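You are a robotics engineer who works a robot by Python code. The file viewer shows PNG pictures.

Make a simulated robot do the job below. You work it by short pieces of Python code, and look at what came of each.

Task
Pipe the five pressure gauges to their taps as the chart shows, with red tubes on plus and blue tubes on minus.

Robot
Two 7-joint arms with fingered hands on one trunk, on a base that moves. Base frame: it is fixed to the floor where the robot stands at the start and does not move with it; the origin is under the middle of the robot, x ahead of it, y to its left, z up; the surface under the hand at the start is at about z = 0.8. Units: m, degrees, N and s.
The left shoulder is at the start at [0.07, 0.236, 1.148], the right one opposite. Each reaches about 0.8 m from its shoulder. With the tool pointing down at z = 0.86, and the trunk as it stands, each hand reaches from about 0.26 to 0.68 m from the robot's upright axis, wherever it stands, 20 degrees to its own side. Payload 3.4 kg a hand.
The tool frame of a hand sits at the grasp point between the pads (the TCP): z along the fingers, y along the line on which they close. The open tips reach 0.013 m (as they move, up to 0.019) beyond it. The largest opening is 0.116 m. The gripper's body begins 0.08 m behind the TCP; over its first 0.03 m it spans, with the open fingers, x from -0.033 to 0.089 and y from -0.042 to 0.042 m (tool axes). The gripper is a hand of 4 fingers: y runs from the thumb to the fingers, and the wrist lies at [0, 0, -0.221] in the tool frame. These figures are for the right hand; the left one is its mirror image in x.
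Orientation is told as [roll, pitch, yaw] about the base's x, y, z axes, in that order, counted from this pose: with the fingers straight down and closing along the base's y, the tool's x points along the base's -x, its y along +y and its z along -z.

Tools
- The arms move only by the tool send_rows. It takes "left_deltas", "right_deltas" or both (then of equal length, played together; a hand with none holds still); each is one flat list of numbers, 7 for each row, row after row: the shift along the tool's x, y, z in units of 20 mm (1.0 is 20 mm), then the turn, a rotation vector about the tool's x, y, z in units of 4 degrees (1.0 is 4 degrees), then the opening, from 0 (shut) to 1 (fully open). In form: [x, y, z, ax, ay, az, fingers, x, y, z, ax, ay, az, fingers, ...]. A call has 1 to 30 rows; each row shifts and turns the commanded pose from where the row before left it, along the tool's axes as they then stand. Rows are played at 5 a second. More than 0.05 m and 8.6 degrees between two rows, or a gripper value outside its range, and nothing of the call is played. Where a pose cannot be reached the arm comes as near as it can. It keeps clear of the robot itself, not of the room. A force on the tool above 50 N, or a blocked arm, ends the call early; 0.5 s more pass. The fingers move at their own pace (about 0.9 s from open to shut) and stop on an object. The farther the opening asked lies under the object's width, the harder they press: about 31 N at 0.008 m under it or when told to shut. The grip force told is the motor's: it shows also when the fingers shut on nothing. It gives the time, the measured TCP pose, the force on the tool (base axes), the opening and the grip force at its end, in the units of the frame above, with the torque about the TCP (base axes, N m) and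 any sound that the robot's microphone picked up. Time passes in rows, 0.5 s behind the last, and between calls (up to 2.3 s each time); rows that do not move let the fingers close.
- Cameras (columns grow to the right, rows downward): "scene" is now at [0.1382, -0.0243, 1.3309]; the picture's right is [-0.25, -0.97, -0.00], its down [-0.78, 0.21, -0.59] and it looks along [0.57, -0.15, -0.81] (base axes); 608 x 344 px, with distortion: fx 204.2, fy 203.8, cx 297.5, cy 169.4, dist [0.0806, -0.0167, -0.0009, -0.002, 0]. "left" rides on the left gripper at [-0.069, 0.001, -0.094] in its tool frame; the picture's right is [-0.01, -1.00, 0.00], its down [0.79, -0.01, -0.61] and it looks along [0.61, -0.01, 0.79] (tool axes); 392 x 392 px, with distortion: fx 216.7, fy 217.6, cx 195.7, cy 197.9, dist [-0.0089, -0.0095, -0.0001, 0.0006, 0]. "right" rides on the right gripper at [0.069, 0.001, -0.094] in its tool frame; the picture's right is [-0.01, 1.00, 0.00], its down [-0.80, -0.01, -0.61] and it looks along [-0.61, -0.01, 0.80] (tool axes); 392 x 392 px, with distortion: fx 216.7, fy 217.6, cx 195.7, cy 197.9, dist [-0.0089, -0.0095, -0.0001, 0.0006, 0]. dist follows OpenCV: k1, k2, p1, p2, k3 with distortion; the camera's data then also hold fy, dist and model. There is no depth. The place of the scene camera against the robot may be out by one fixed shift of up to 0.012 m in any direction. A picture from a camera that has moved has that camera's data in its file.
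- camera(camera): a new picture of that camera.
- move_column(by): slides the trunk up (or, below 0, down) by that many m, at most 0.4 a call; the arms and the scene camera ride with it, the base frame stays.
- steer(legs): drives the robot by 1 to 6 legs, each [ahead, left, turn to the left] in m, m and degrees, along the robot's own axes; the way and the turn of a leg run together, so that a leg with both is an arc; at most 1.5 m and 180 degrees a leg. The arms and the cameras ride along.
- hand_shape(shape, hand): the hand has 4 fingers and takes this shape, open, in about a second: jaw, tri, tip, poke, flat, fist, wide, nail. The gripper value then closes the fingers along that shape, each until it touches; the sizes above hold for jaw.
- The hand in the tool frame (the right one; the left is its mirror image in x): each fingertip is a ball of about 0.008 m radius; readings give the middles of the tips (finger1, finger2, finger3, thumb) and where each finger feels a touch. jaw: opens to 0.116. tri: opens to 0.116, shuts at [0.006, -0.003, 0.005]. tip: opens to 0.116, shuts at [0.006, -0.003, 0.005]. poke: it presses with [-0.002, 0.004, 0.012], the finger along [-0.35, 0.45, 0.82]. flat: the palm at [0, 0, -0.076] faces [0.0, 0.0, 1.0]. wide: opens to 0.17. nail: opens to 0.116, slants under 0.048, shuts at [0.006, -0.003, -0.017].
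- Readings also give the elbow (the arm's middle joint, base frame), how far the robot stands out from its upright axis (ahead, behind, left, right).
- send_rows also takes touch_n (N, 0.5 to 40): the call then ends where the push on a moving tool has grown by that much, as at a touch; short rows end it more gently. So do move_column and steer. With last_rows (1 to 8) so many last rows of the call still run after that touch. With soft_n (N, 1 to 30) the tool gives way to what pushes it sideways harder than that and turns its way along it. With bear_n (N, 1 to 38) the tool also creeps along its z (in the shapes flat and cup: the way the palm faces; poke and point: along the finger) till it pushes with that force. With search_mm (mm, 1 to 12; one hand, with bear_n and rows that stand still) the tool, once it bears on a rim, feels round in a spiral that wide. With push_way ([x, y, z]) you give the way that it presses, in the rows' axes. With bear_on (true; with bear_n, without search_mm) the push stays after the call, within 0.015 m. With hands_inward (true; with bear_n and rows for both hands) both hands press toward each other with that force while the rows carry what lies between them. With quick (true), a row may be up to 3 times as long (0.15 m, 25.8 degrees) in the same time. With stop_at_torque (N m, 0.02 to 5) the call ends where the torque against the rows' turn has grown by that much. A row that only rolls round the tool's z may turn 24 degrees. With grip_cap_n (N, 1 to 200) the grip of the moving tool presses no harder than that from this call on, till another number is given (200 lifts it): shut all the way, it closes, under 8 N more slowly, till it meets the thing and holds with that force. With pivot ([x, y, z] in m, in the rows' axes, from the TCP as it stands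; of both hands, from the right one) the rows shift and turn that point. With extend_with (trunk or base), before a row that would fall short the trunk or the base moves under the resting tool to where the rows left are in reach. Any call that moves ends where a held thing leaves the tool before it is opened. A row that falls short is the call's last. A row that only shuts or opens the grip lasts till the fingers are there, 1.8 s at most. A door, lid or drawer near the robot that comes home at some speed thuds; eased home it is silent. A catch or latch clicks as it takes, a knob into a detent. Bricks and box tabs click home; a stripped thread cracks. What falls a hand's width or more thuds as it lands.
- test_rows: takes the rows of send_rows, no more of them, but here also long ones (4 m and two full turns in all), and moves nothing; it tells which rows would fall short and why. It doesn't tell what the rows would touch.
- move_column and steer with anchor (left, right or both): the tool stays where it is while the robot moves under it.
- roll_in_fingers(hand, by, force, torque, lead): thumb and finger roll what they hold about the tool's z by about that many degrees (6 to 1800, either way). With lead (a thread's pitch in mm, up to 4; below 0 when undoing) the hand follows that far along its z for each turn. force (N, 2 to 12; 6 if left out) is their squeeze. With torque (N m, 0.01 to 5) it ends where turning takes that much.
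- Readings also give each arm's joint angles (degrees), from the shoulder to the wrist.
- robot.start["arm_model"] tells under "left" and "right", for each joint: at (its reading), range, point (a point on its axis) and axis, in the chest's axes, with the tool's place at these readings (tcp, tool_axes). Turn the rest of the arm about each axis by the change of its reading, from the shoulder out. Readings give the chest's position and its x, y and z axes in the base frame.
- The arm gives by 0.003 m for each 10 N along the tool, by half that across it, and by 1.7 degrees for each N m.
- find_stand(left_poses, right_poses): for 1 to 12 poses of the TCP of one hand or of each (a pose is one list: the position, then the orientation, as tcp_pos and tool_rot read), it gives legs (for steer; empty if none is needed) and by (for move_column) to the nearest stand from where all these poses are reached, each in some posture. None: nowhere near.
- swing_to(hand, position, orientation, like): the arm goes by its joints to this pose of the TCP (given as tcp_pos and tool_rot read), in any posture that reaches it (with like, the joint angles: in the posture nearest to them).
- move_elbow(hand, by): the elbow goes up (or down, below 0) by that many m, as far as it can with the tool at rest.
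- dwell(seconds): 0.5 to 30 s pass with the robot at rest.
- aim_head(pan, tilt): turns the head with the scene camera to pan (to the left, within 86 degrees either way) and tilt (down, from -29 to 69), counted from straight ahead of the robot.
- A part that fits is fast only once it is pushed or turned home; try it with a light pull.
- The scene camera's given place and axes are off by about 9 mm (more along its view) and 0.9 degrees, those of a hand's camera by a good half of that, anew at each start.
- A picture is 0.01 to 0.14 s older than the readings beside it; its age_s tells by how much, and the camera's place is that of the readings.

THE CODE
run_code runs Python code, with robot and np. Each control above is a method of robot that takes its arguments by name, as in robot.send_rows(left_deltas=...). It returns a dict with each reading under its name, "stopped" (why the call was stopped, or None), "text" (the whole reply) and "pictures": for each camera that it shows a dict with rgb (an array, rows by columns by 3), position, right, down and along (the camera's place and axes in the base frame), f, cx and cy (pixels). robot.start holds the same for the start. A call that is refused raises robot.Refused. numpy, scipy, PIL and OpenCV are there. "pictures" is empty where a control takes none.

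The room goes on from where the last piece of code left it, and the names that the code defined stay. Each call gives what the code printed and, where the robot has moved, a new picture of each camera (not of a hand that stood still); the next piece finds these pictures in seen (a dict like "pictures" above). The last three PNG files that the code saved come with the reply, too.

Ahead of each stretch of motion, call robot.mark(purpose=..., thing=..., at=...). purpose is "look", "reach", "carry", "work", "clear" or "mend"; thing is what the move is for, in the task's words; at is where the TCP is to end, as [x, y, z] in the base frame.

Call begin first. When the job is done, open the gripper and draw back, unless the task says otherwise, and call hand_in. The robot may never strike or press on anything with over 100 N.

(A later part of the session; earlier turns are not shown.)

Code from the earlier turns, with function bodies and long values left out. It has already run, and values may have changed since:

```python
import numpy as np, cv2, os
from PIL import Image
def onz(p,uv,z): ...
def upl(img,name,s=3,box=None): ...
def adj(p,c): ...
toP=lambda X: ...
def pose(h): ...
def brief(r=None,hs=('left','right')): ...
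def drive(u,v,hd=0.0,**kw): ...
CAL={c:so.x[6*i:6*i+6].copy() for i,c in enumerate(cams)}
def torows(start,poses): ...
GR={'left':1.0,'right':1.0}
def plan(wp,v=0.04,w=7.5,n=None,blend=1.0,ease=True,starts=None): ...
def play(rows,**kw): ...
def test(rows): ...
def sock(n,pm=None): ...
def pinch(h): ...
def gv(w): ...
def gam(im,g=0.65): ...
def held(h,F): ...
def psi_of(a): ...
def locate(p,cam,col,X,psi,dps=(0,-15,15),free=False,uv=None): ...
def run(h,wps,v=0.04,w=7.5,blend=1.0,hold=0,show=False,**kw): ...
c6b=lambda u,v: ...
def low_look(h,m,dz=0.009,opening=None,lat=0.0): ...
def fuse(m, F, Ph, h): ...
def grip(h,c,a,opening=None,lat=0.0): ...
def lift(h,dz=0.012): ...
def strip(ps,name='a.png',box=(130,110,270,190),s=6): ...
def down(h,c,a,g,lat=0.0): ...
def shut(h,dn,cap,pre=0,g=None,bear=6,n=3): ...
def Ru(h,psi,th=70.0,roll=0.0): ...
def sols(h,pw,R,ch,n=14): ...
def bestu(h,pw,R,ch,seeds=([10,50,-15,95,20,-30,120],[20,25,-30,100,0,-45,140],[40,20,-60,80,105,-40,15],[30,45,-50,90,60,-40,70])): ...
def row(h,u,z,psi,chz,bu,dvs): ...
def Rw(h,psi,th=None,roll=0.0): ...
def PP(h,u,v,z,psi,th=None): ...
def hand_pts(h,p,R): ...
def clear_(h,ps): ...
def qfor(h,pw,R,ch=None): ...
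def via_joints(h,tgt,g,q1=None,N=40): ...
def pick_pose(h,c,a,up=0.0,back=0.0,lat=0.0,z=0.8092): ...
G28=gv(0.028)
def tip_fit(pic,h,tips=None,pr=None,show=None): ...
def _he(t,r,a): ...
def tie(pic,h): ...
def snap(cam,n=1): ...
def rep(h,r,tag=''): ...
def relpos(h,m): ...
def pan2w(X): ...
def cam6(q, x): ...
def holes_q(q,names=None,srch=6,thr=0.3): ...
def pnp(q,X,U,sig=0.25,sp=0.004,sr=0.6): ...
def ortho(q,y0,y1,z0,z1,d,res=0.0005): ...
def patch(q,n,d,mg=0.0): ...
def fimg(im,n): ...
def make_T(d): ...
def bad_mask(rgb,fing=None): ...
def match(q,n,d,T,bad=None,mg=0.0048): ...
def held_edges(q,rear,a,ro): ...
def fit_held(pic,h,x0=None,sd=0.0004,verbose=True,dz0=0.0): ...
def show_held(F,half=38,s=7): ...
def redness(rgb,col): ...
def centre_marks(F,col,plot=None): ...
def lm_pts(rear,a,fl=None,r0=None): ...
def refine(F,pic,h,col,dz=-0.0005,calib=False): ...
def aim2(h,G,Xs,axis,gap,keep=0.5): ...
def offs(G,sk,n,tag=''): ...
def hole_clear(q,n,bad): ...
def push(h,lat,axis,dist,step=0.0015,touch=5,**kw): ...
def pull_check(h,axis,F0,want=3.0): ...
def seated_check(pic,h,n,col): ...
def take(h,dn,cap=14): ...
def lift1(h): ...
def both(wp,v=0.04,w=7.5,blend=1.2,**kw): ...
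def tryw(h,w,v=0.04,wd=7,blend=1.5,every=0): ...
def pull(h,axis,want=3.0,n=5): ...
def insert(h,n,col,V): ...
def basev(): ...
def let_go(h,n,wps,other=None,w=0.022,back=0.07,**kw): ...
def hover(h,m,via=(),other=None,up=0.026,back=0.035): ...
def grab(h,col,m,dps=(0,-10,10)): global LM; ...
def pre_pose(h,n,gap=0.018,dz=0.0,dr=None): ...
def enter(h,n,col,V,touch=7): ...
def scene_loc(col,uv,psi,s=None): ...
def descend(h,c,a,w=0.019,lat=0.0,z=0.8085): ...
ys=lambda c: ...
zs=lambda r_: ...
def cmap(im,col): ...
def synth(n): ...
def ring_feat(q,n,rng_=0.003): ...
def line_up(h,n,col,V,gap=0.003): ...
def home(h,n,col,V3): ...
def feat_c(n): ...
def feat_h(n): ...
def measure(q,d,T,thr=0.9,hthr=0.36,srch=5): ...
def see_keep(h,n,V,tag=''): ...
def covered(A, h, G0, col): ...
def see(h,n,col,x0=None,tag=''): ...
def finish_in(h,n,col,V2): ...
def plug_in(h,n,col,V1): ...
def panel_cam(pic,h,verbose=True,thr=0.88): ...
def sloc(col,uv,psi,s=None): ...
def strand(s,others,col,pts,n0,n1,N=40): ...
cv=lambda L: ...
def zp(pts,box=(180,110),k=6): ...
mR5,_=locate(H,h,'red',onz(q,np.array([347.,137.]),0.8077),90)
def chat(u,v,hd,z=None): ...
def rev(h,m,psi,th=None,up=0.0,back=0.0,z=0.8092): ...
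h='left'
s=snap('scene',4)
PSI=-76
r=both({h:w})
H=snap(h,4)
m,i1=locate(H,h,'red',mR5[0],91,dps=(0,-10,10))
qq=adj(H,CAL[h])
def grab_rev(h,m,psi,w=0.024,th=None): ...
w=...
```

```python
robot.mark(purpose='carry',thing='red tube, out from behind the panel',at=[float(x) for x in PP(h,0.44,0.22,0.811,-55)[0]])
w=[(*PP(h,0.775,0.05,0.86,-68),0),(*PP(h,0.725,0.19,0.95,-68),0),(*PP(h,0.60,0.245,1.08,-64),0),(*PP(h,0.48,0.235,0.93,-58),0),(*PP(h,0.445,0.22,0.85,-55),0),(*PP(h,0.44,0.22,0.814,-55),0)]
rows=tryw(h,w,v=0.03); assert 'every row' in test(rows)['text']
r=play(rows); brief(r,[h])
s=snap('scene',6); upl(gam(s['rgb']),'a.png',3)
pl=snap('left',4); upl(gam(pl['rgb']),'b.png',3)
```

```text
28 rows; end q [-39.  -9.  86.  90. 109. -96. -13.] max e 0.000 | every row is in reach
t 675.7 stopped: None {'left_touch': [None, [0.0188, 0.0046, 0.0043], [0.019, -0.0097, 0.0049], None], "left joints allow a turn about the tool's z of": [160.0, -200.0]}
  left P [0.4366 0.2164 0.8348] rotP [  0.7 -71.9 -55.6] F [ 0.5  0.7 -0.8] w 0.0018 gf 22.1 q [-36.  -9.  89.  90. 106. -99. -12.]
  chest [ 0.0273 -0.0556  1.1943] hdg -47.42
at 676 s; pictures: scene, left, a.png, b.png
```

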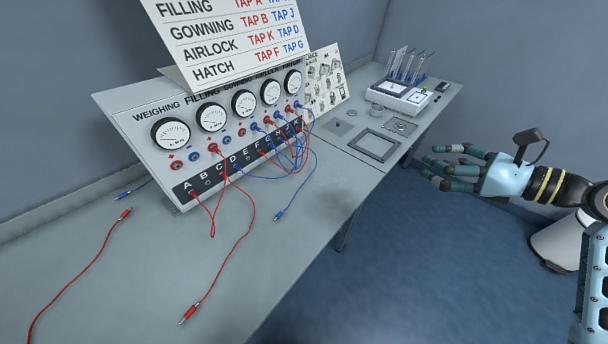

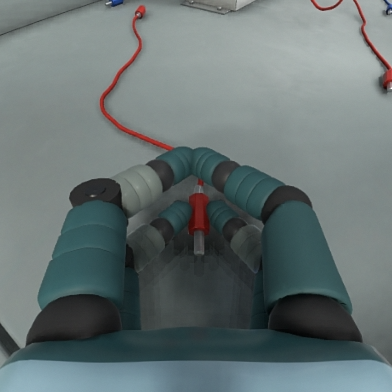

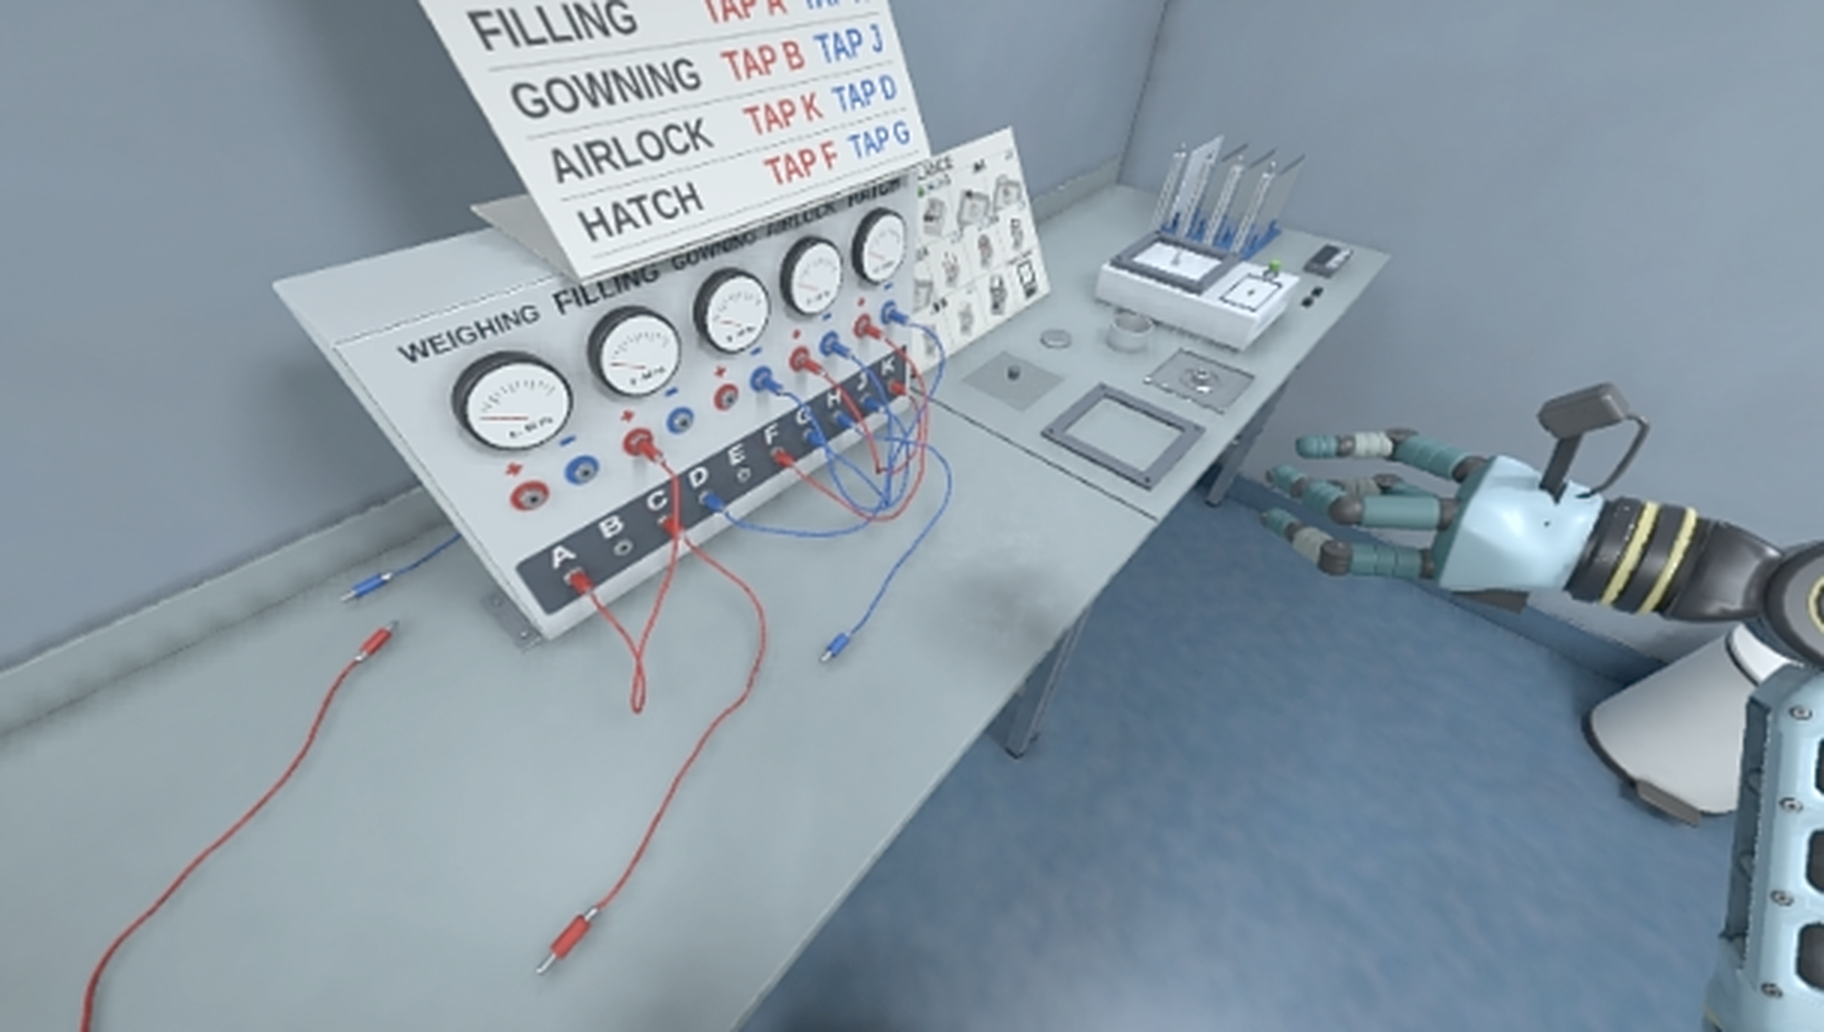

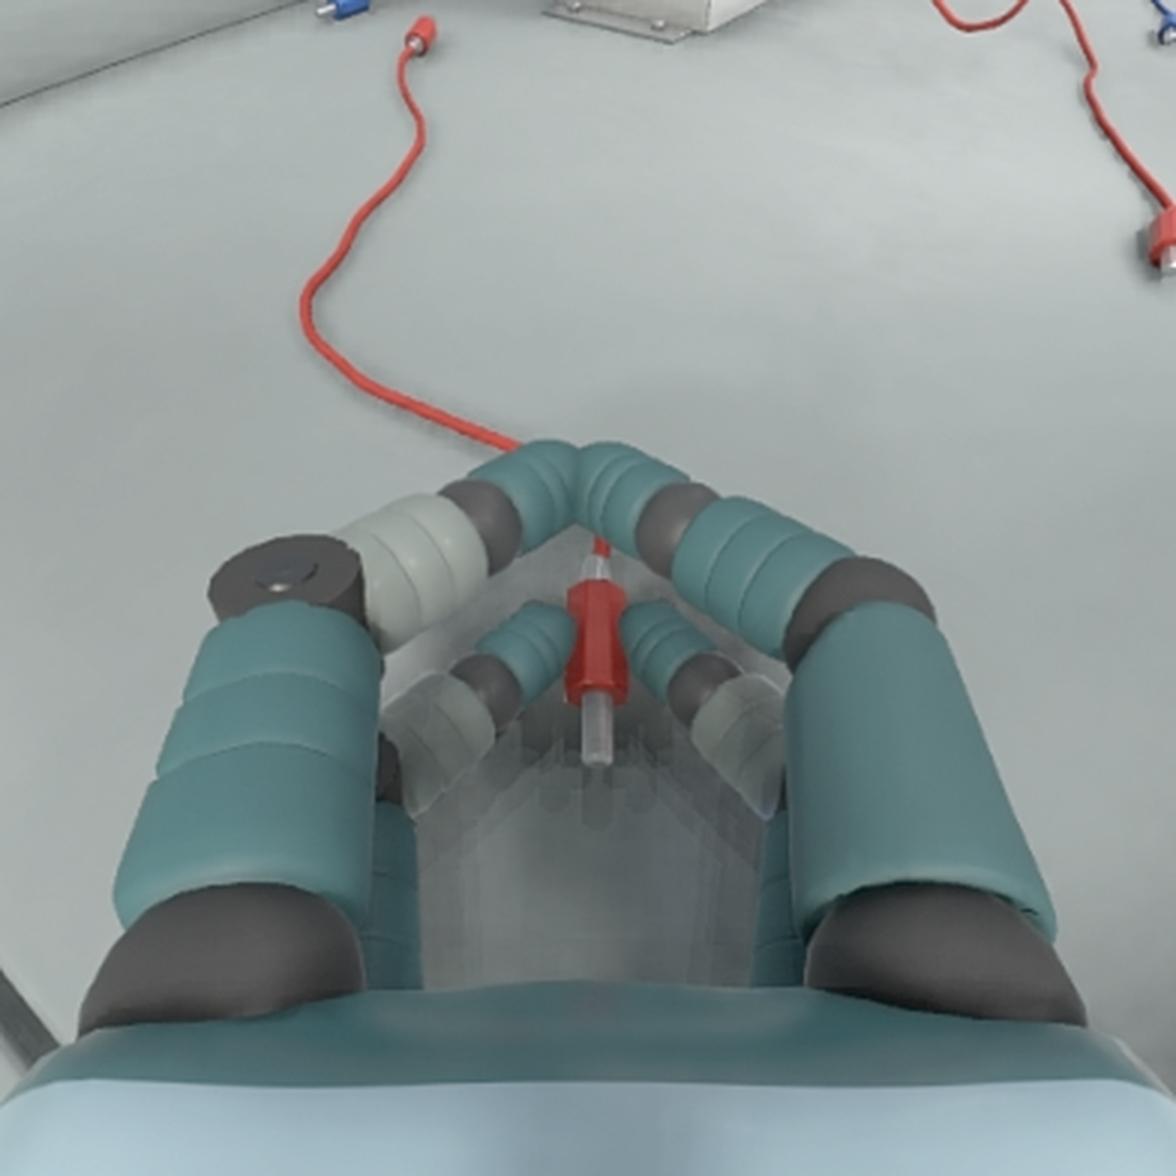

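```python
col='red'; n='B'
m=sloc('red',(125,213.5),-68,s)
p,R=pose(h); pw=toP(pinch(h)); print(pw)
w=[(p+[0,0,0.05],R,G28),(*pick_pose(h,m[0],m[1],0.08,0.10),G28),(*pick_pose(h,m[0],m[1],0.026,0.035),G28)]
tryw(h,w+[(*pick_pose(h,m[0],m[1]),G28)],every=3)
def set_down(h,w,z=0.810):
    p,R=pose(h); p2=p+[0,0,z-pinch(h)[2]]; g0=GR[h]
    r1=torows((p,R),[(p2,R,0),(p2,R,gv(0.026)),(p2,R,gv(0.026))])
    rows,ps=plan({h:w},starts={h:(p2,R,gv(0.026))},blend=1.2); rows={h:np.r_[r1,rows[h]]}
    assert 'every row' in test(rows)['text']
    return play(rows)
robot.mark(purpose='reach',thing='other plug of the red tube for tap B',at=[float(x) for x in pick_pose(h,m[0],m[1])[0]])
r=set_down(h,w); brief(r,[h])
H=snap(h,3); m,i1=locate(H,h,col,m[0],psi_of(m[1]),dps=(0,-10,10)); Image.fromarray(i1).save('a.png')
rows=tryw(h,[(*pick_pose(h,m[0],m[1]),G28)])
```

```text
plug [ 0.7531 -0.0594  0.8077] psi -59.9 el -0.0 roll -6.4 rms 0.17 fr 0.70 blob off 0 px
[0.4357 0.2178 0.8153]
    0 [0.438 0.216 0.847] [-38. -10.  88.  93. 108. -97. -10.] e 0.000 0.0 wr [0.32 0.39 0.92] el [0.12 0.16 0.98]
    3 [0.492 0.176 0.89 ] [-36.  -8.  84. 105. 107. -91.   2.] e 0.000 0.0 wr [0.37 0.35 0.96] el [0.13 0.17 0.97]
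    6 [0.584 0.109 0.898] [-29.   2.  73. 106.  99. -80.  11.] e 0.000 0.0 wr [0.47 0.29 0.97] el [0.19 0.17 0.95]
    9 [0.675 0.041 0.905] [-19.  15.  61.  98.  91. -72.  18.] e 0.000 0.0 wr [0.57 0.22 0.97] el [0.27 0.17 0.95]
    12 [ 0.733 -0.033  0.854] [ -6.  19.  48.  81.  86. -63.  11.] e 0.000 0.0 wr [0.63 0.15 0.92] el [0.32 0.14 0.94]
    14 [ 0.749 -0.062  0.829] [ -0.  20.  44.  73.  85. -60.   7.] e 0.000 0.0 wr [0.64 0.12 0.9 ] el [0.34 0.12 0.94]
15 rows; end q [ -0.  20.  44.  73.  85. -60.   7.] max e 0.000 | every row is in reach
t 680.8 stopped: None {"left joints allow a turn about the tool's z of": [180.0, -230.0]}
  left P [ 0.7367 -0.0304  0.8549] rotP [ -0.3 -72.  -59.3] F [0.2 0.5 0.4] w 0.0275 gf 0.1 q [ -3.  17.  53.  80.  82. -67.  10.]
  chest [ 0.0282 -0.0563  1.1958] hdg -47.42
  plug [ 0.7563 -0.0632  0.8077] psi -59.9 el 0.0 roll -15.0 rms 0.15 fr 0.83 blob off 6 px
2 rows; end q [  2.  19.  46.  71.  83. -62.   6.] max e 0.000 | every row is in reach
at 681 s; pictures: scene, left, a.png
```

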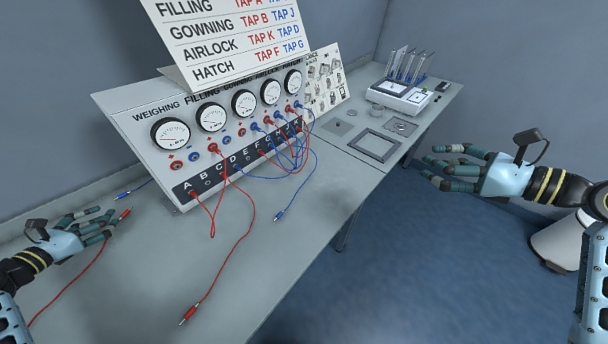

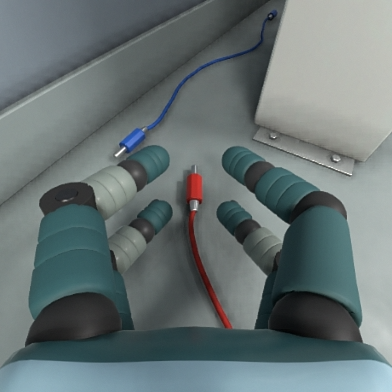

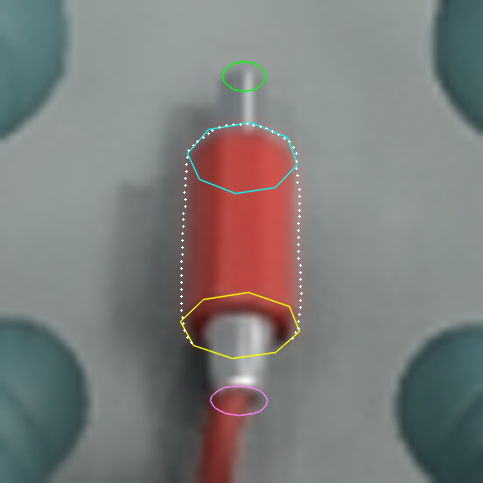

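```python
G,m1,dn=grab(h,col,m,dps=(0,)); brief(None,[h])
w=[(*PP(h,0.735,-0.045,0.89,-62),0),(*PP(h,0.655,-0.04,1.12,-76),0)]
rows=tryw(h,w,every=3)
```

```text
plug [ 0.7563 -0.063   0.8079] psi -59.7 el -0.0 roll -0.7 rms 0.41 fr 0.84 blob off 2 px
  down: pinch [ 0.7526 -0.0575  0.81  ] F [0.2 0.1 0.5] None None 4 rows
  plug [ 0.7559 -0.0629  0.808 ] psi -58.9 el -0.1 roll -0.3 rms 0.39 fr 0.84 blob off 2 px
  pinch from rear: along 0.0062 lat -0.0000 up 0.0020  yaw off 0.7
  shut pinch [ 0.7526 -0.0578  0.8062] F [-0.1  1.3  4.2] gf 14.5 w 0.0029 tips [[-0.0183, 0.004, 0.0027], [0.0194, 0.0128, 0.0052], [0.0194, -0.01, 0.0047], [-0.0191, -0.0064, 0.0027]] touch [None, [0.0203, 0.0097, 0.0074], [0.0189, -0.0051, 0.0048], None] None None
  lift pinch [ 0.7527 -0.0578  0.8183] F [ 0.1 -0.2 -0.6] gf 21.8 w 0.003 tips [[-0.0183, 0.004, 0.0027], [0.0194, 0.0128, 0.0052], [0.019, -0.0098, 0.0042], [-0.0191, -0.0064, 0.0027]] touch [None, [0.0189, 0.0079, 0.005], [0.0187, -0.0046, 0.0051], None] None None
  held: dr 0.0065 lat 0.0016 dz -0.0000 yaw -1.5 el -1.2 roll -0.5 tipT [0.0096 0.0008 0.0358] res [-0.02, -0.08, -0.49, -0.16, 0.19, 0.09, -0.27, 0.42]
  refined: dr 0.0060 el -0.9 tipT [0.0098 0.0007 0.0364] res [ 0.01 -0.06  0.02]
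  left P [ 0.7535 -0.0592  0.8378] rotP [ -0.6 -72.1 -59.1] F [ 0.1 -0.2 -0.6] w 0.003 gf 21.8 q [  2.  18.  49.  74.  80. -64.   8.]
  chest [ 0.0274 -0.0571  1.1945] hdg -47.42
    0 [ 0.75  -0.057  0.851] [  0.  19.  48.  77.  82. -63.  11.] e 0.000 0.0 wr [0.65 0.13 0.92] el [0.34 0.11 0.94]
    3 [ 0.721 -0.046  0.952] [ -9.  25.  49.  96.  86. -69.  28.] e 0.000 0.0 wr [0.63 0.14 1.02] el [0.33 0.16 0.95]
    6 [ 0.682 -0.043  1.062] [-12.  33.  56. 108.  93. -77.  43.] e 0.000 0.0 wr [0.61 0.16 1.13] el [0.35 0.19 0.98]
    9 [ 0.655 -0.042  1.139] [-11.  41.  61. 112. 100. -84.  52.] e 0.000 0.0 wr [0.6  0.16 1.21] el [0.38 0.21 1.01]
10 rows; end q [-11.  41.  61. 112. 100. -84.  52.] max e 0.000 | every row is in reach
at 685 s; pictures: scene, left, a.png, b.png
```

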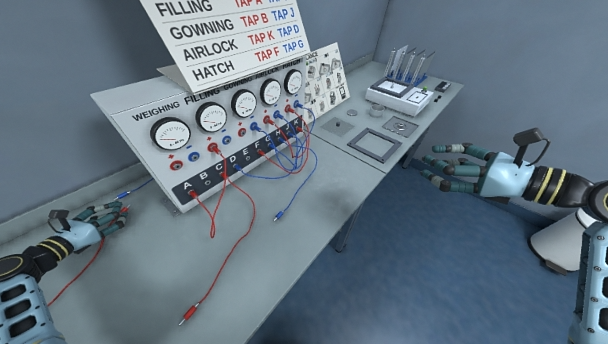

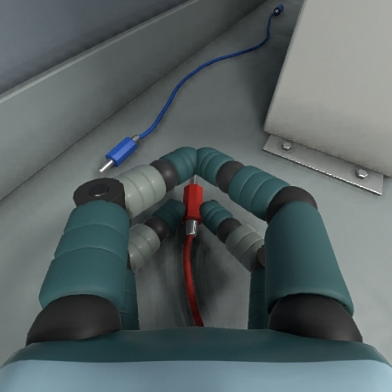

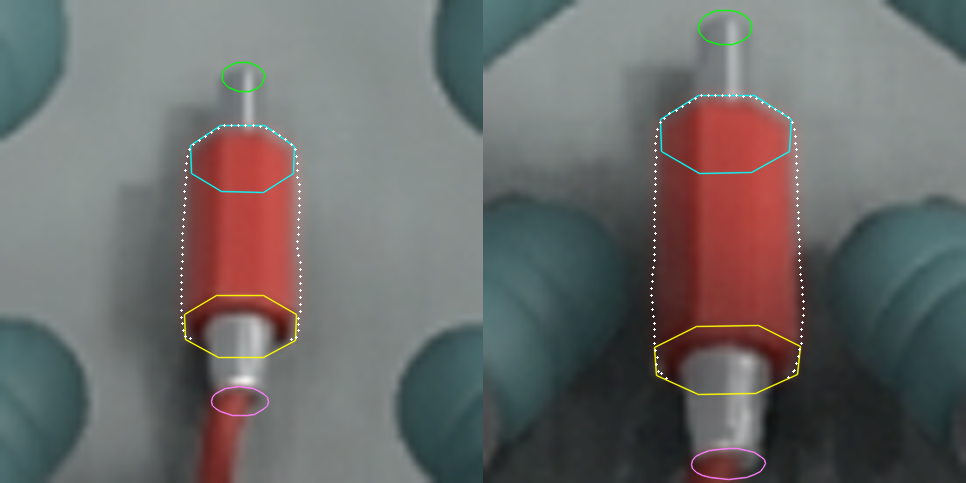

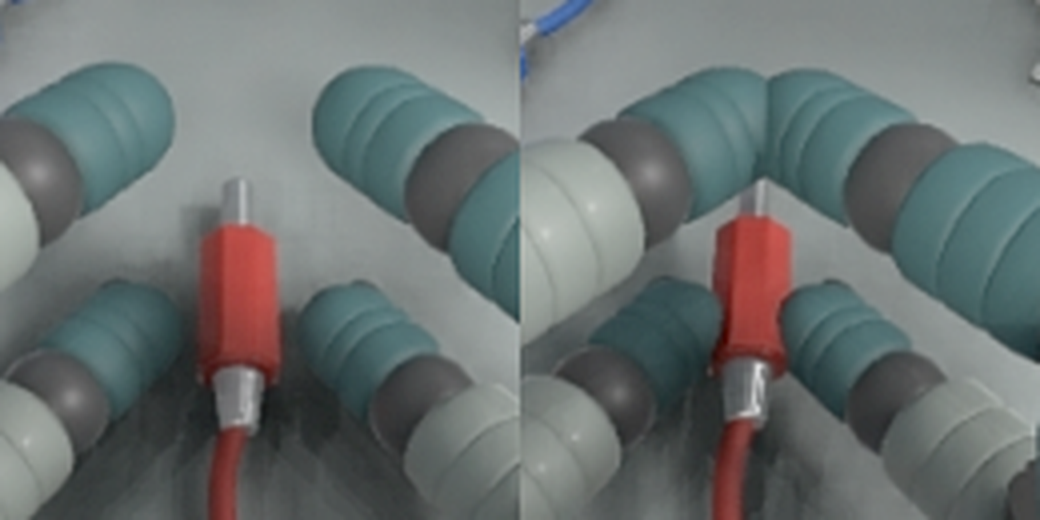

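```python
robot.mark(purpose='carry',thing='red tube to tap B',at=[float(x) for x in pre_pose(h,n,0.018,-0.002,G['dr'])[0]])
r=play(rows); print(r['stopped'])
r=drive(-0.04,-0.32); brief(r)
s=snap('scene',4); upl(gam(s['rgb']),'a.png',3)
vB=toP(sock('B'))[1]
w=[(*PP(h,0.46,-0.05,1.14,-32),0),(*PP(h,0.50,-0.24,1.09,-15),0),(*PP(h,0.548,vB,1.02,0),0),(*PP(h,0.558,vB,0.995,0),0)]
rows=tryw(h,w+[(*pre_pose(h,n,0.018,-0.002,G['dr']),0)],every=3,v=0.035)
```

```text
None
t 690.7 stopped: None {'left_touch': [None, [0.019, 0.0083, 0.0056], [0.0194, -0.0048, 0.0049], None]}
  left P [0.3752 0.1617 1.1394] rotP [  0.6 -72.2 -29.3] F [ 0.5  1.  -0.6] w 0.003 gf 22.5 q [ -2.  37.  61. 112.  94. -91.  53.]
  right P [ 0.4166 -0.6161  1.1001] rotP [  -0.6   71.8 -135.9] F [-0.2 -0.5 -0.6] w 0.0277 gf 0.1 q [ -4.  34.  37. 124.  93. -78.  54.]
  chest [-0.039  -0.3088  1.1936] hdg -0.09
    0 [0.38  0.151 1.14 ] [ -7.  39.  59. 114.  96. -86.  54.] e 0.000 0.0 wr [0.19 0.25 1.21] el [0.02 0.12 1.  ]
    3 [0.414 0.066 1.148] [ -9.  42.  48. 125.  91. -73.  66.] e 0.000 0.0 wr [0.23 0.17 1.22] el [0.02 0.13 1.  ]
    6 [ 0.451 -0.027  1.156] [ -2.  50.  28. 132.  79. -61.  82.] e 0.000 0.0 wr [0.27 0.08 1.22] el [0.05 0.15 1.03]
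    9 [ 0.476 -0.122  1.141] [ 16.  48.  -3. 138.  46. -61. 110.] e 0.000 0.0 wr [ 0.29 -0.03  1.21] el [0.11 0.13 1.02]
    12 [ 0.497 -0.216  1.114] [ 23.  19. -26. 134.   7. -76. 113.] e 0.000 0.0 wr [ 0.3  -0.15  1.18] el [0.16 0.   0.96]
    15 [ 0.538 -0.277  1.054] [ 20.  -2. -36. 114. -28. -70. 121.] e 0.000 0.0 wr [ 0.33 -0.26  1.12] el [ 0.14 -0.1   0.95]
    18 [ 0.565 -0.289  0.963] [ 15.  -5. -36.  98. -40. -55. 133.] e 0.000 0.0 wr [ 0.35 -0.29  1.03] el [ 0.12 -0.11  0.94]
    21 [ 0.572 -0.289  0.893] [ 12.  -7. -33.  86. -49. -44. 142.] e 0.000 0.0 wr [ 0.36 -0.29  0.96] el [ 0.11 -0.12  0.93]
22 rows; end q [ 12.  -7. -33.  86. -49. -44. 142.] max e 0.000 | every row is in reach
at 692 s; pictures: scene, right, left, a.png
```

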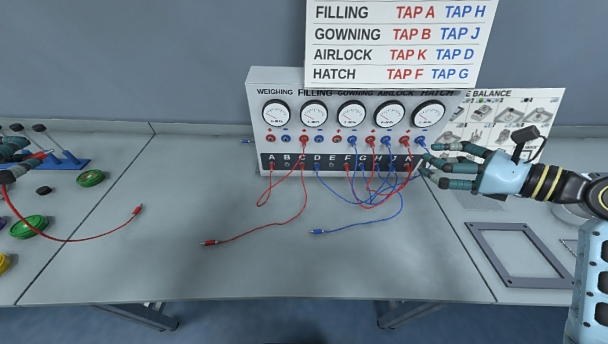

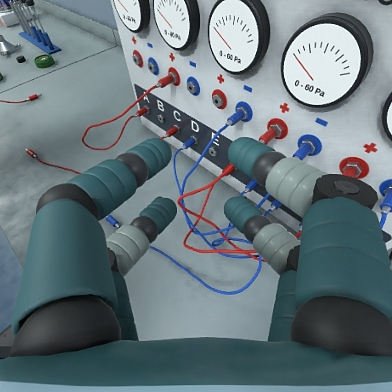

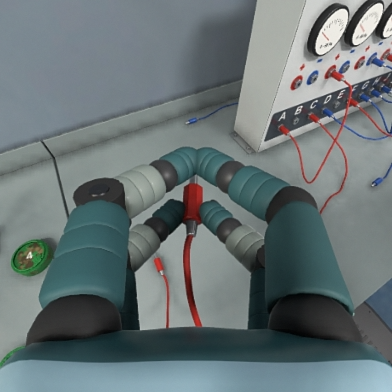

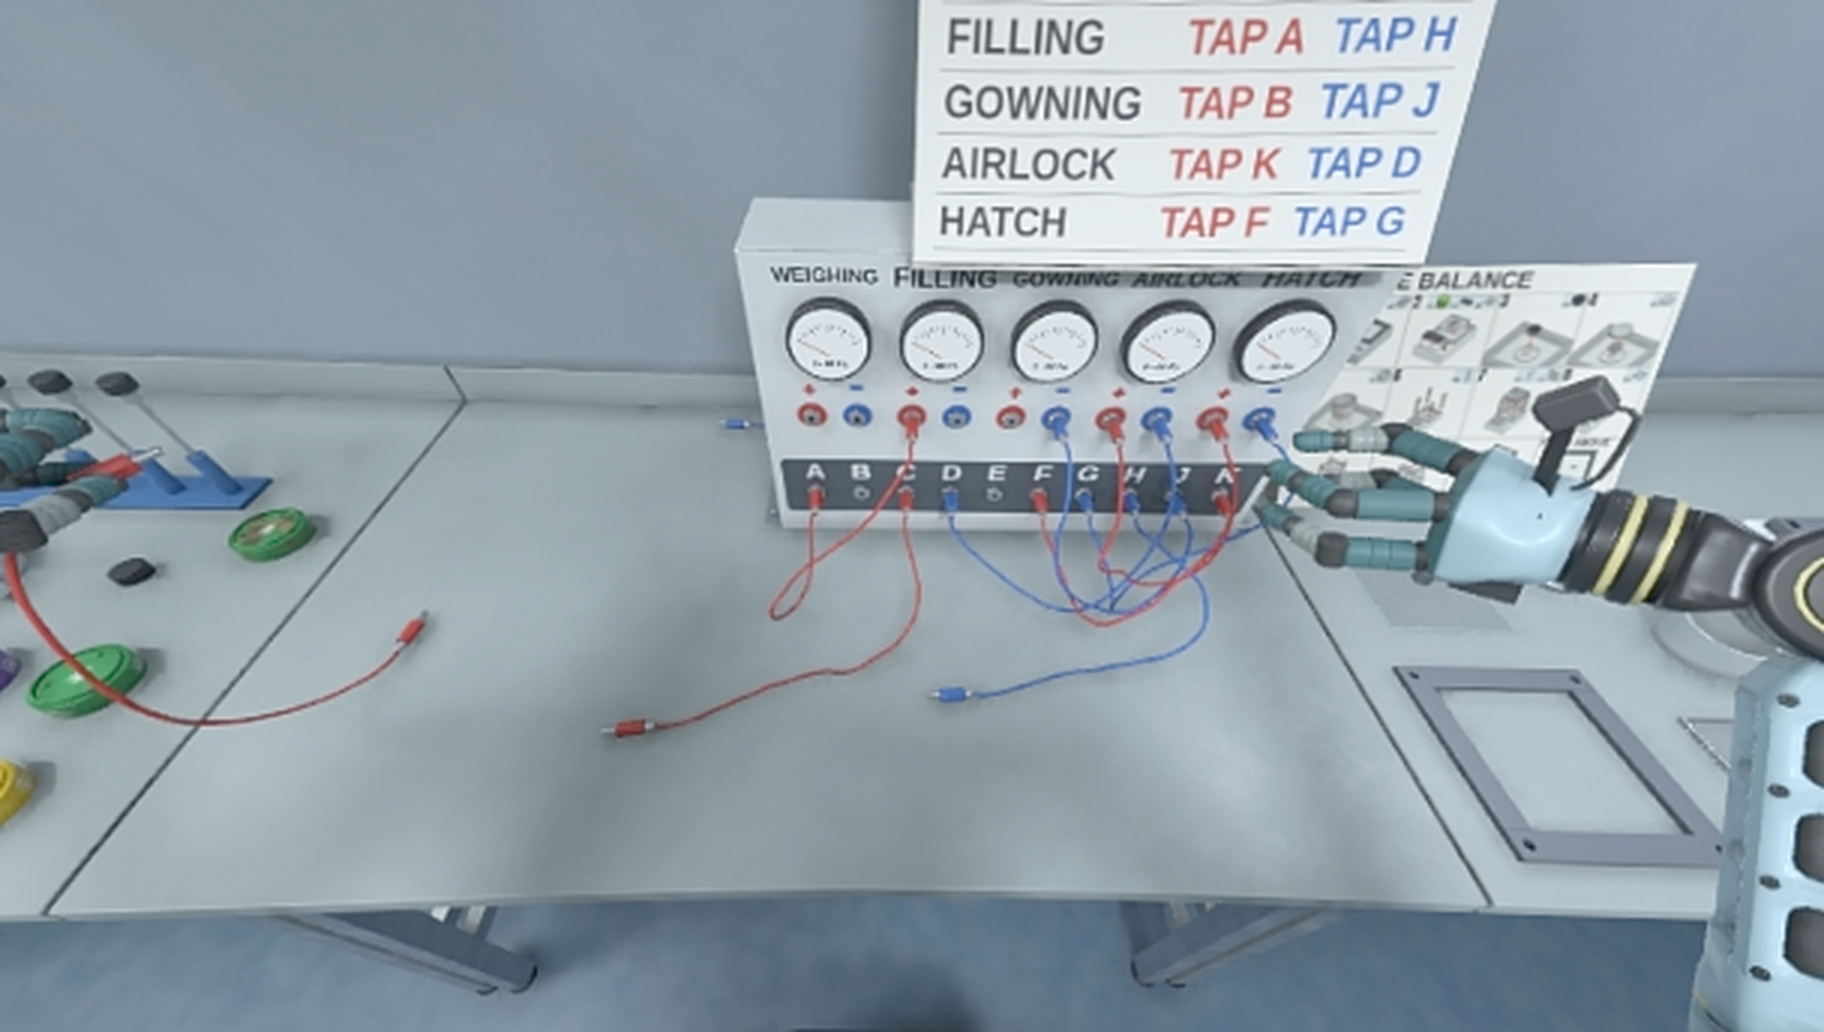

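```python
w=[(*PP(h,0.41,0.0,1.16,-40),0),(*PP(h,0.42,-0.20,1.16,-45),0),(*PP(h,0.445,-0.285,1.14,-38),0),(*PP(h,0.535,vB,1.04,-3),0),(*PP(h,0.558,vB,0.995,0),0)]
rows=tryw(h,w,every=4,v=0.035); assert 'every row' in test(rows)['text']
r=play(rows); brief(r,[h])
s=snap('scene',3); upl(gam(s['rgb']),'a.png',5,box=(130,100,430,310))
V0=see(h,n,col); Image.fromarray(show_held(V0['F'])).save('b.png')
```

```text
0 [0.378 0.15  1.142] [ -7.  40.  60. 113.  97. -86.  54.] e 0.000 0.0 wr [0.19 0.25 1.21] el [0.02 0.12 1.  ]
    4 [0.404 0.029 1.172] [ -6.  46.  46. 126.  98. -75.  67.] e 0.000 0.0 wr [0.24 0.16 1.24] el [0.03 0.14 1.02]
    8 [ 0.416 -0.105  1.179] [  3.  57.  22. 138.  86. -58.  87.] e 0.000 0.0 wr [0.26 0.04 1.25] el [0.06 0.16 1.05]
    12 [ 0.433 -0.239  1.17 ] [ 38.  48. -25. 140.  51. -62. 116.] e 0.000 0.0 wr [ 0.28 -0.1   1.24] el [0.17 0.12 1.06]
    16 [ 0.491 -0.287  1.11 ] [ 28.  13. -37. 129.   0. -76. 117.] e 0.000 0.0 wr [ 0.29 -0.21  1.18] el [ 0.18 -0.03  0.97]
    20 [ 0.554 -0.289  1.025] [ 20.  -4. -37. 106. -34. -66. 127.] e 0.000 0.0 wr [ 0.34 -0.29  1.09] el [ 0.14 -0.11  0.95]
    21 [ 0.56  -0.289  1.014] [ 19.  -5. -37. 104. -35. -64. 128.] e 0.000 0.0 wr [ 0.35 -0.29  1.08] el [ 0.14 -0.11  0.95]
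22 rows; end q [ 19.  -5. -37. 104. -35. -64. 128.] max e 0.000 | every row is in reach
t 697.1 stopped: None {'left_touch': [None, [0.0188, 0.0082, 0.0051], [0.0191, -0.0047, 0.0045], None], "left joints allow a turn about the tool's z of": [360.0, -40.0]}
  left P [ 0.5609 -0.2919  1.013 ] rotP [  0.4 -71.8  -0.4] F [-0.5 -0.1 -0.4] w 0.0029 gf 22.6 q [ 32.   9. -51. 104. -26. -73. 145.]
  chest [-0.0375 -0.3113  1.1938] hdg -0.1
  refined: dr 0.0057 el 3.5 tipT [0.0071 0.0011 0.0358] res [-0.02  0.12 -0.02]
  panel fit [-1.2  0.8  1.4] [ 0.04 -0.03  0.02] tW+ rW+ tW- rW- tF+ rF+ tF- rF- tE tF hW+ hF- | off: {}
   tip from mouth: depth -30.2 left -0.8 up 121.4 mm; yaw -1.5 el 3.5
at 697 s; pictures: scene, left, a.png, b.png
```

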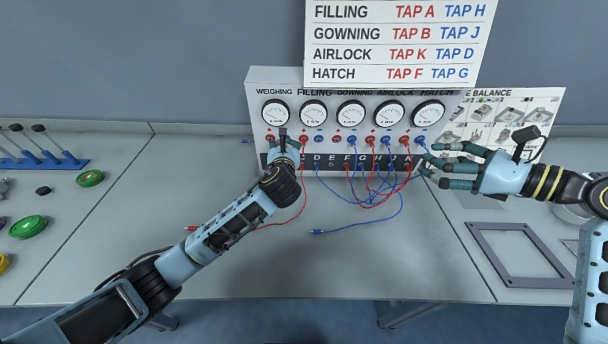

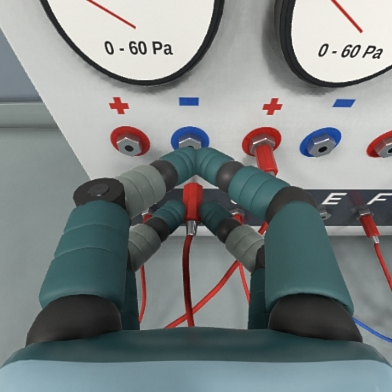

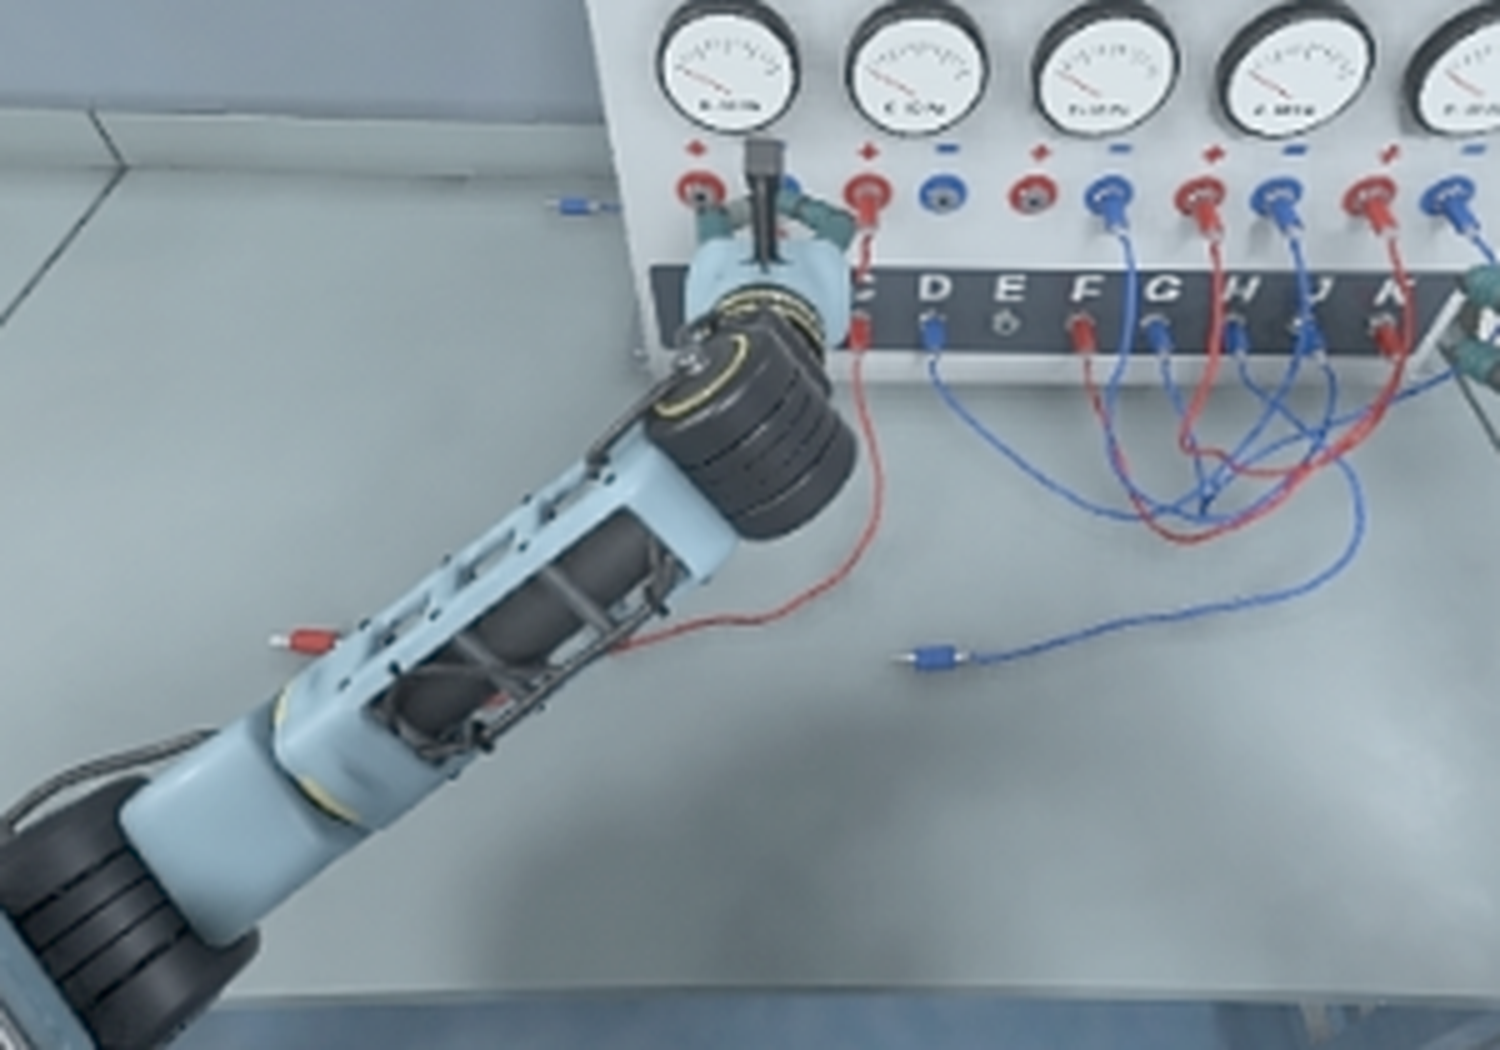

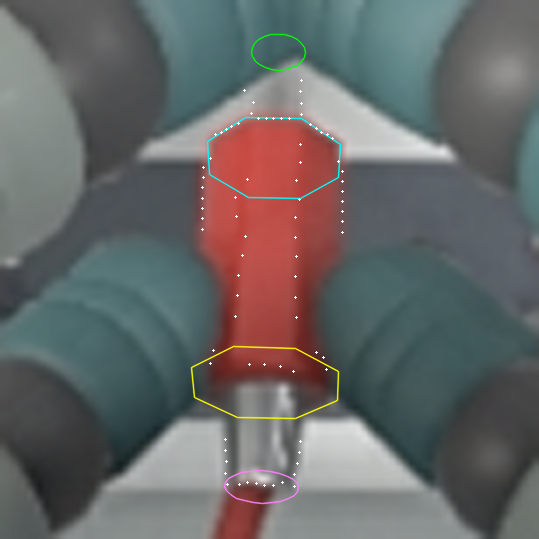

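```python
rows,ps=plan({h:[(*PP(h,0.564,vB,0.90,0),0),(*pre_pose(h,n,0.018,-0.003,V0['G']['dr']),0)]},v=0.02)
r=play(rows,touch_n=5); brief(r,[h])
s=snap('scene',3); upl(gam(s['rgb']),'a.png',6,box=(160,110,410,290))
V1=see(h,n,col,V0['F']['x']); Image.fromarray(show_held(V1['F'])).save('b.png')
```

```text
t 702.7 stopped: None {'left_touch': [None, [0.0189, 0.0072, 0.0055], [0.0188, -0.0043, 0.0051], None], "left joints allow a turn about the tool's z of": [360.0, -30.0]}
  left P [ 0.5711 -0.2878  0.8924] rotP [  0.3 -71.8  -0.3] F [ 0.4 -0.3  0.6] w 0.0029 gf 22.5 q [ 22.   7. -49.  88. -40. -55. 156.]
  chest [-0.0376 -0.3114  1.1938] hdg -0.1
  refined: dr 0.0057 el 4.3 tipT [0.0067 0.001  0.0356] res [-0.03  0.13 -0.01]
  panel fit [-1.1 -0.2  1.5] [0.23 0.04 0.05] tA tB tC tcL | off: {}
   tip from mouth: depth -20.2 left 2.6 up 1.2 mm; yaw -1.5 el 4.3
at 704 s; pictures: scene, left, a.png, b.png
```

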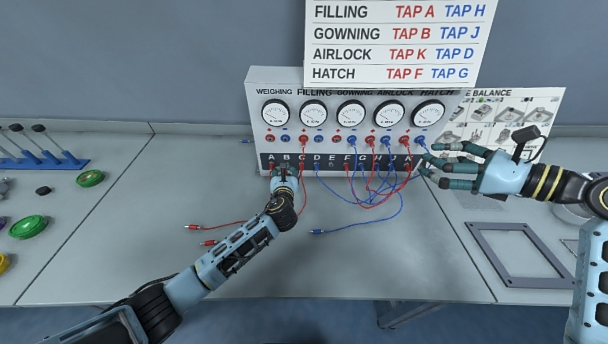

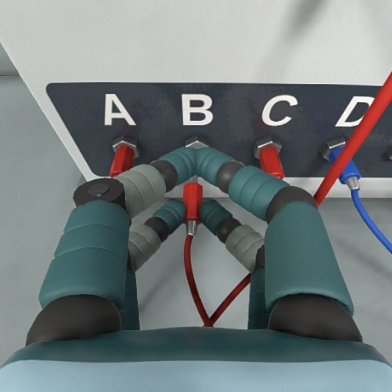

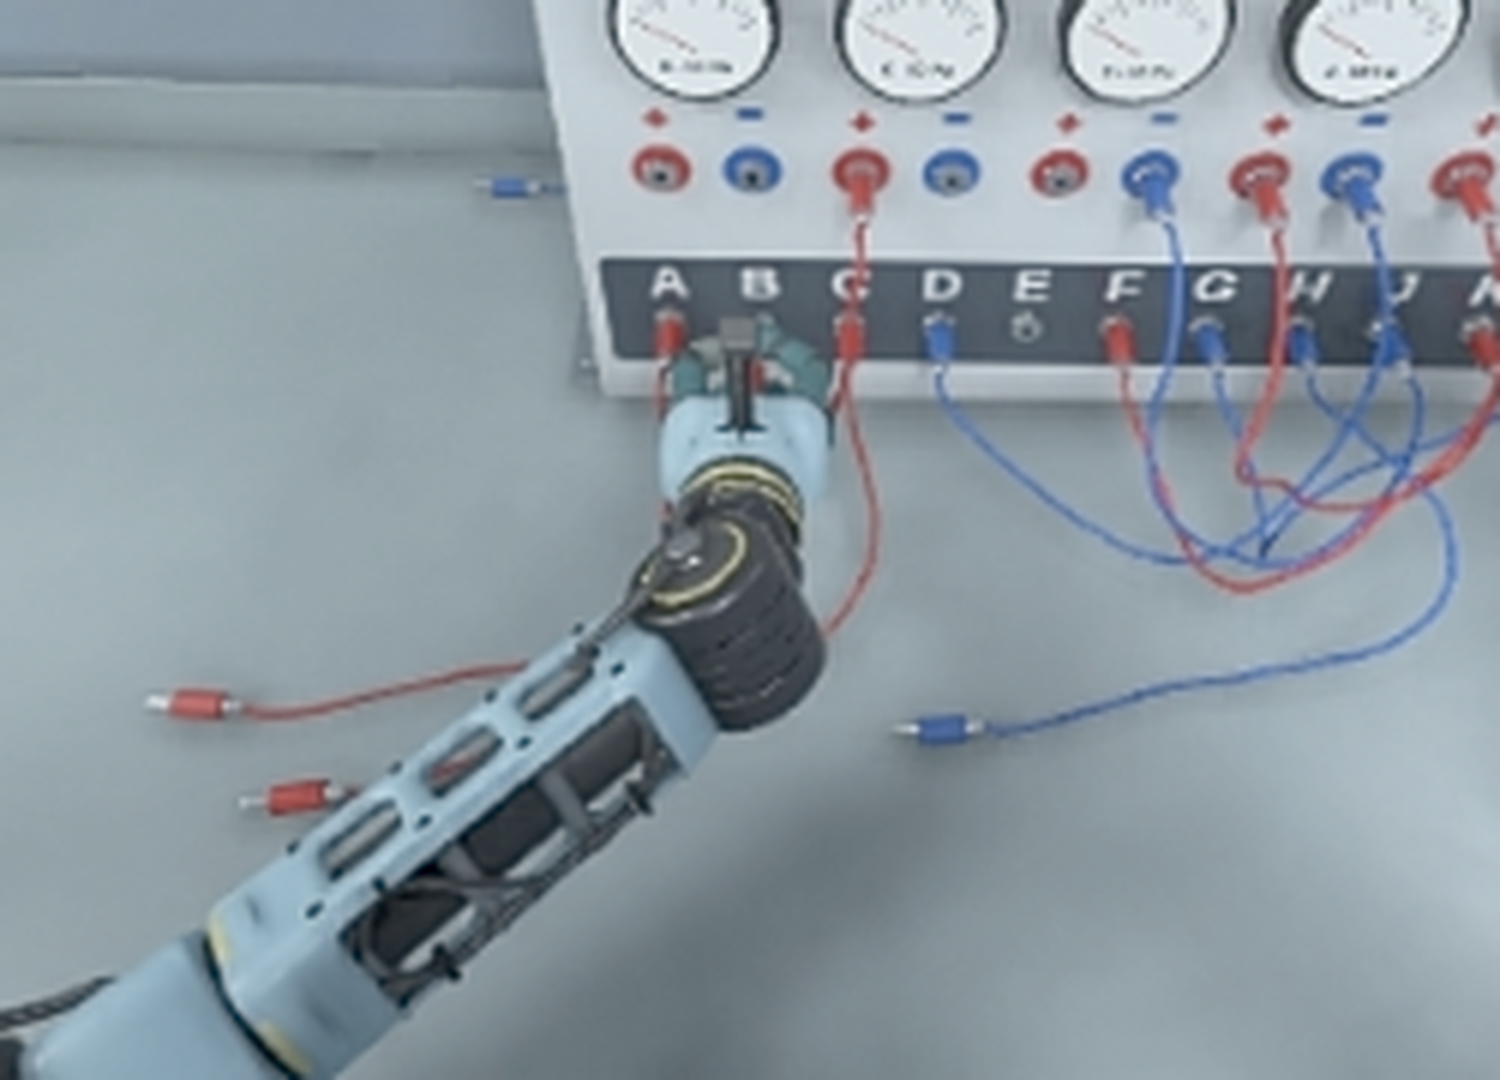

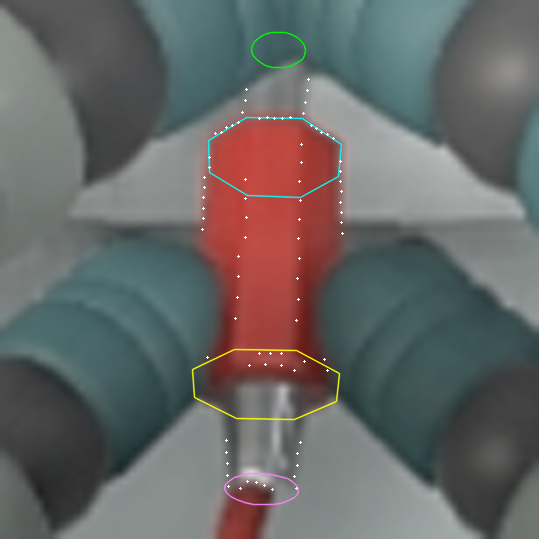

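```python
robot.mark(purpose='work',thing='red tube plug into tap B',at=[float(x) for x in pre_pose(h,n,-0.012,0,G['dr'])[0]])
ok,Vs=plug_in(h,n,col,V1)
```

```text
refined: dr 0.0057 el 1.0 tipT [0.0068 0.001  0.0357] res [-0.   -0.06  0.03]
  panel fit [-0.8 -1.1  1.3] [ 0.11  0.04 -0.11] tA tB tC tD tcL | off: {}
  lined tip from mouth: depth -4.2 left -0.6 up 0.7 mm; yaw -0.0 el 1.0
  push: moved [10.3  1.4 -0.3] F [-3.8 -0.9 -0.3] gf 22.5 None None
  refined: dr 0.0060 el 1.9 tipT [0.0064 0.0008 0.0353] res [-0.   -0.24  0.11]
  panel fit [-0.7 -1.1  1.1] [ 0.1   0.06 -0.25] tA tC tD tcL | off: {}
  entered tip from mouth: depth 5.9 left 0.3 up 0.5 mm; yaw -0.4 el 1.9
  push: moved [ 9.2 -1.8  1.8] F [-16.4  -0.4  -0.2] gf 22.1 None snap
  refined: dr 0.0062 el 5.4 tipT [0.0044 0.001  0.034 ] res [-0.04 -0.05  0.08]
  panel fit [-0.8 -0.2  0.3] [ 0.14  0.05 -0.02] tA tC tD tcL | off: {}
  pushed tip from mouth: depth 14.3 left -0.0 up 3.7 mm; yaw 0.1 el 5.4
  pull: moved [-3.8  1.5 -1.2] F [ 5.5 -1.4  0.1] None None
  refined: dr 0.0053 el 0.9 tipT [0.0068 0.0007 0.0362] res [-0.   -0.04  0.02]
  panel fit [ 0.7 -1.1  1.3] [ 0.14  0.02 -0.15] tA tC tD tcL | off: {}
  pulled tip from mouth: depth 13.5 left 0.2 up 0.9 mm; yaw -0.2 el 0.9
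  SEATED
at 712 s; pictures: scene, left, a.png
```

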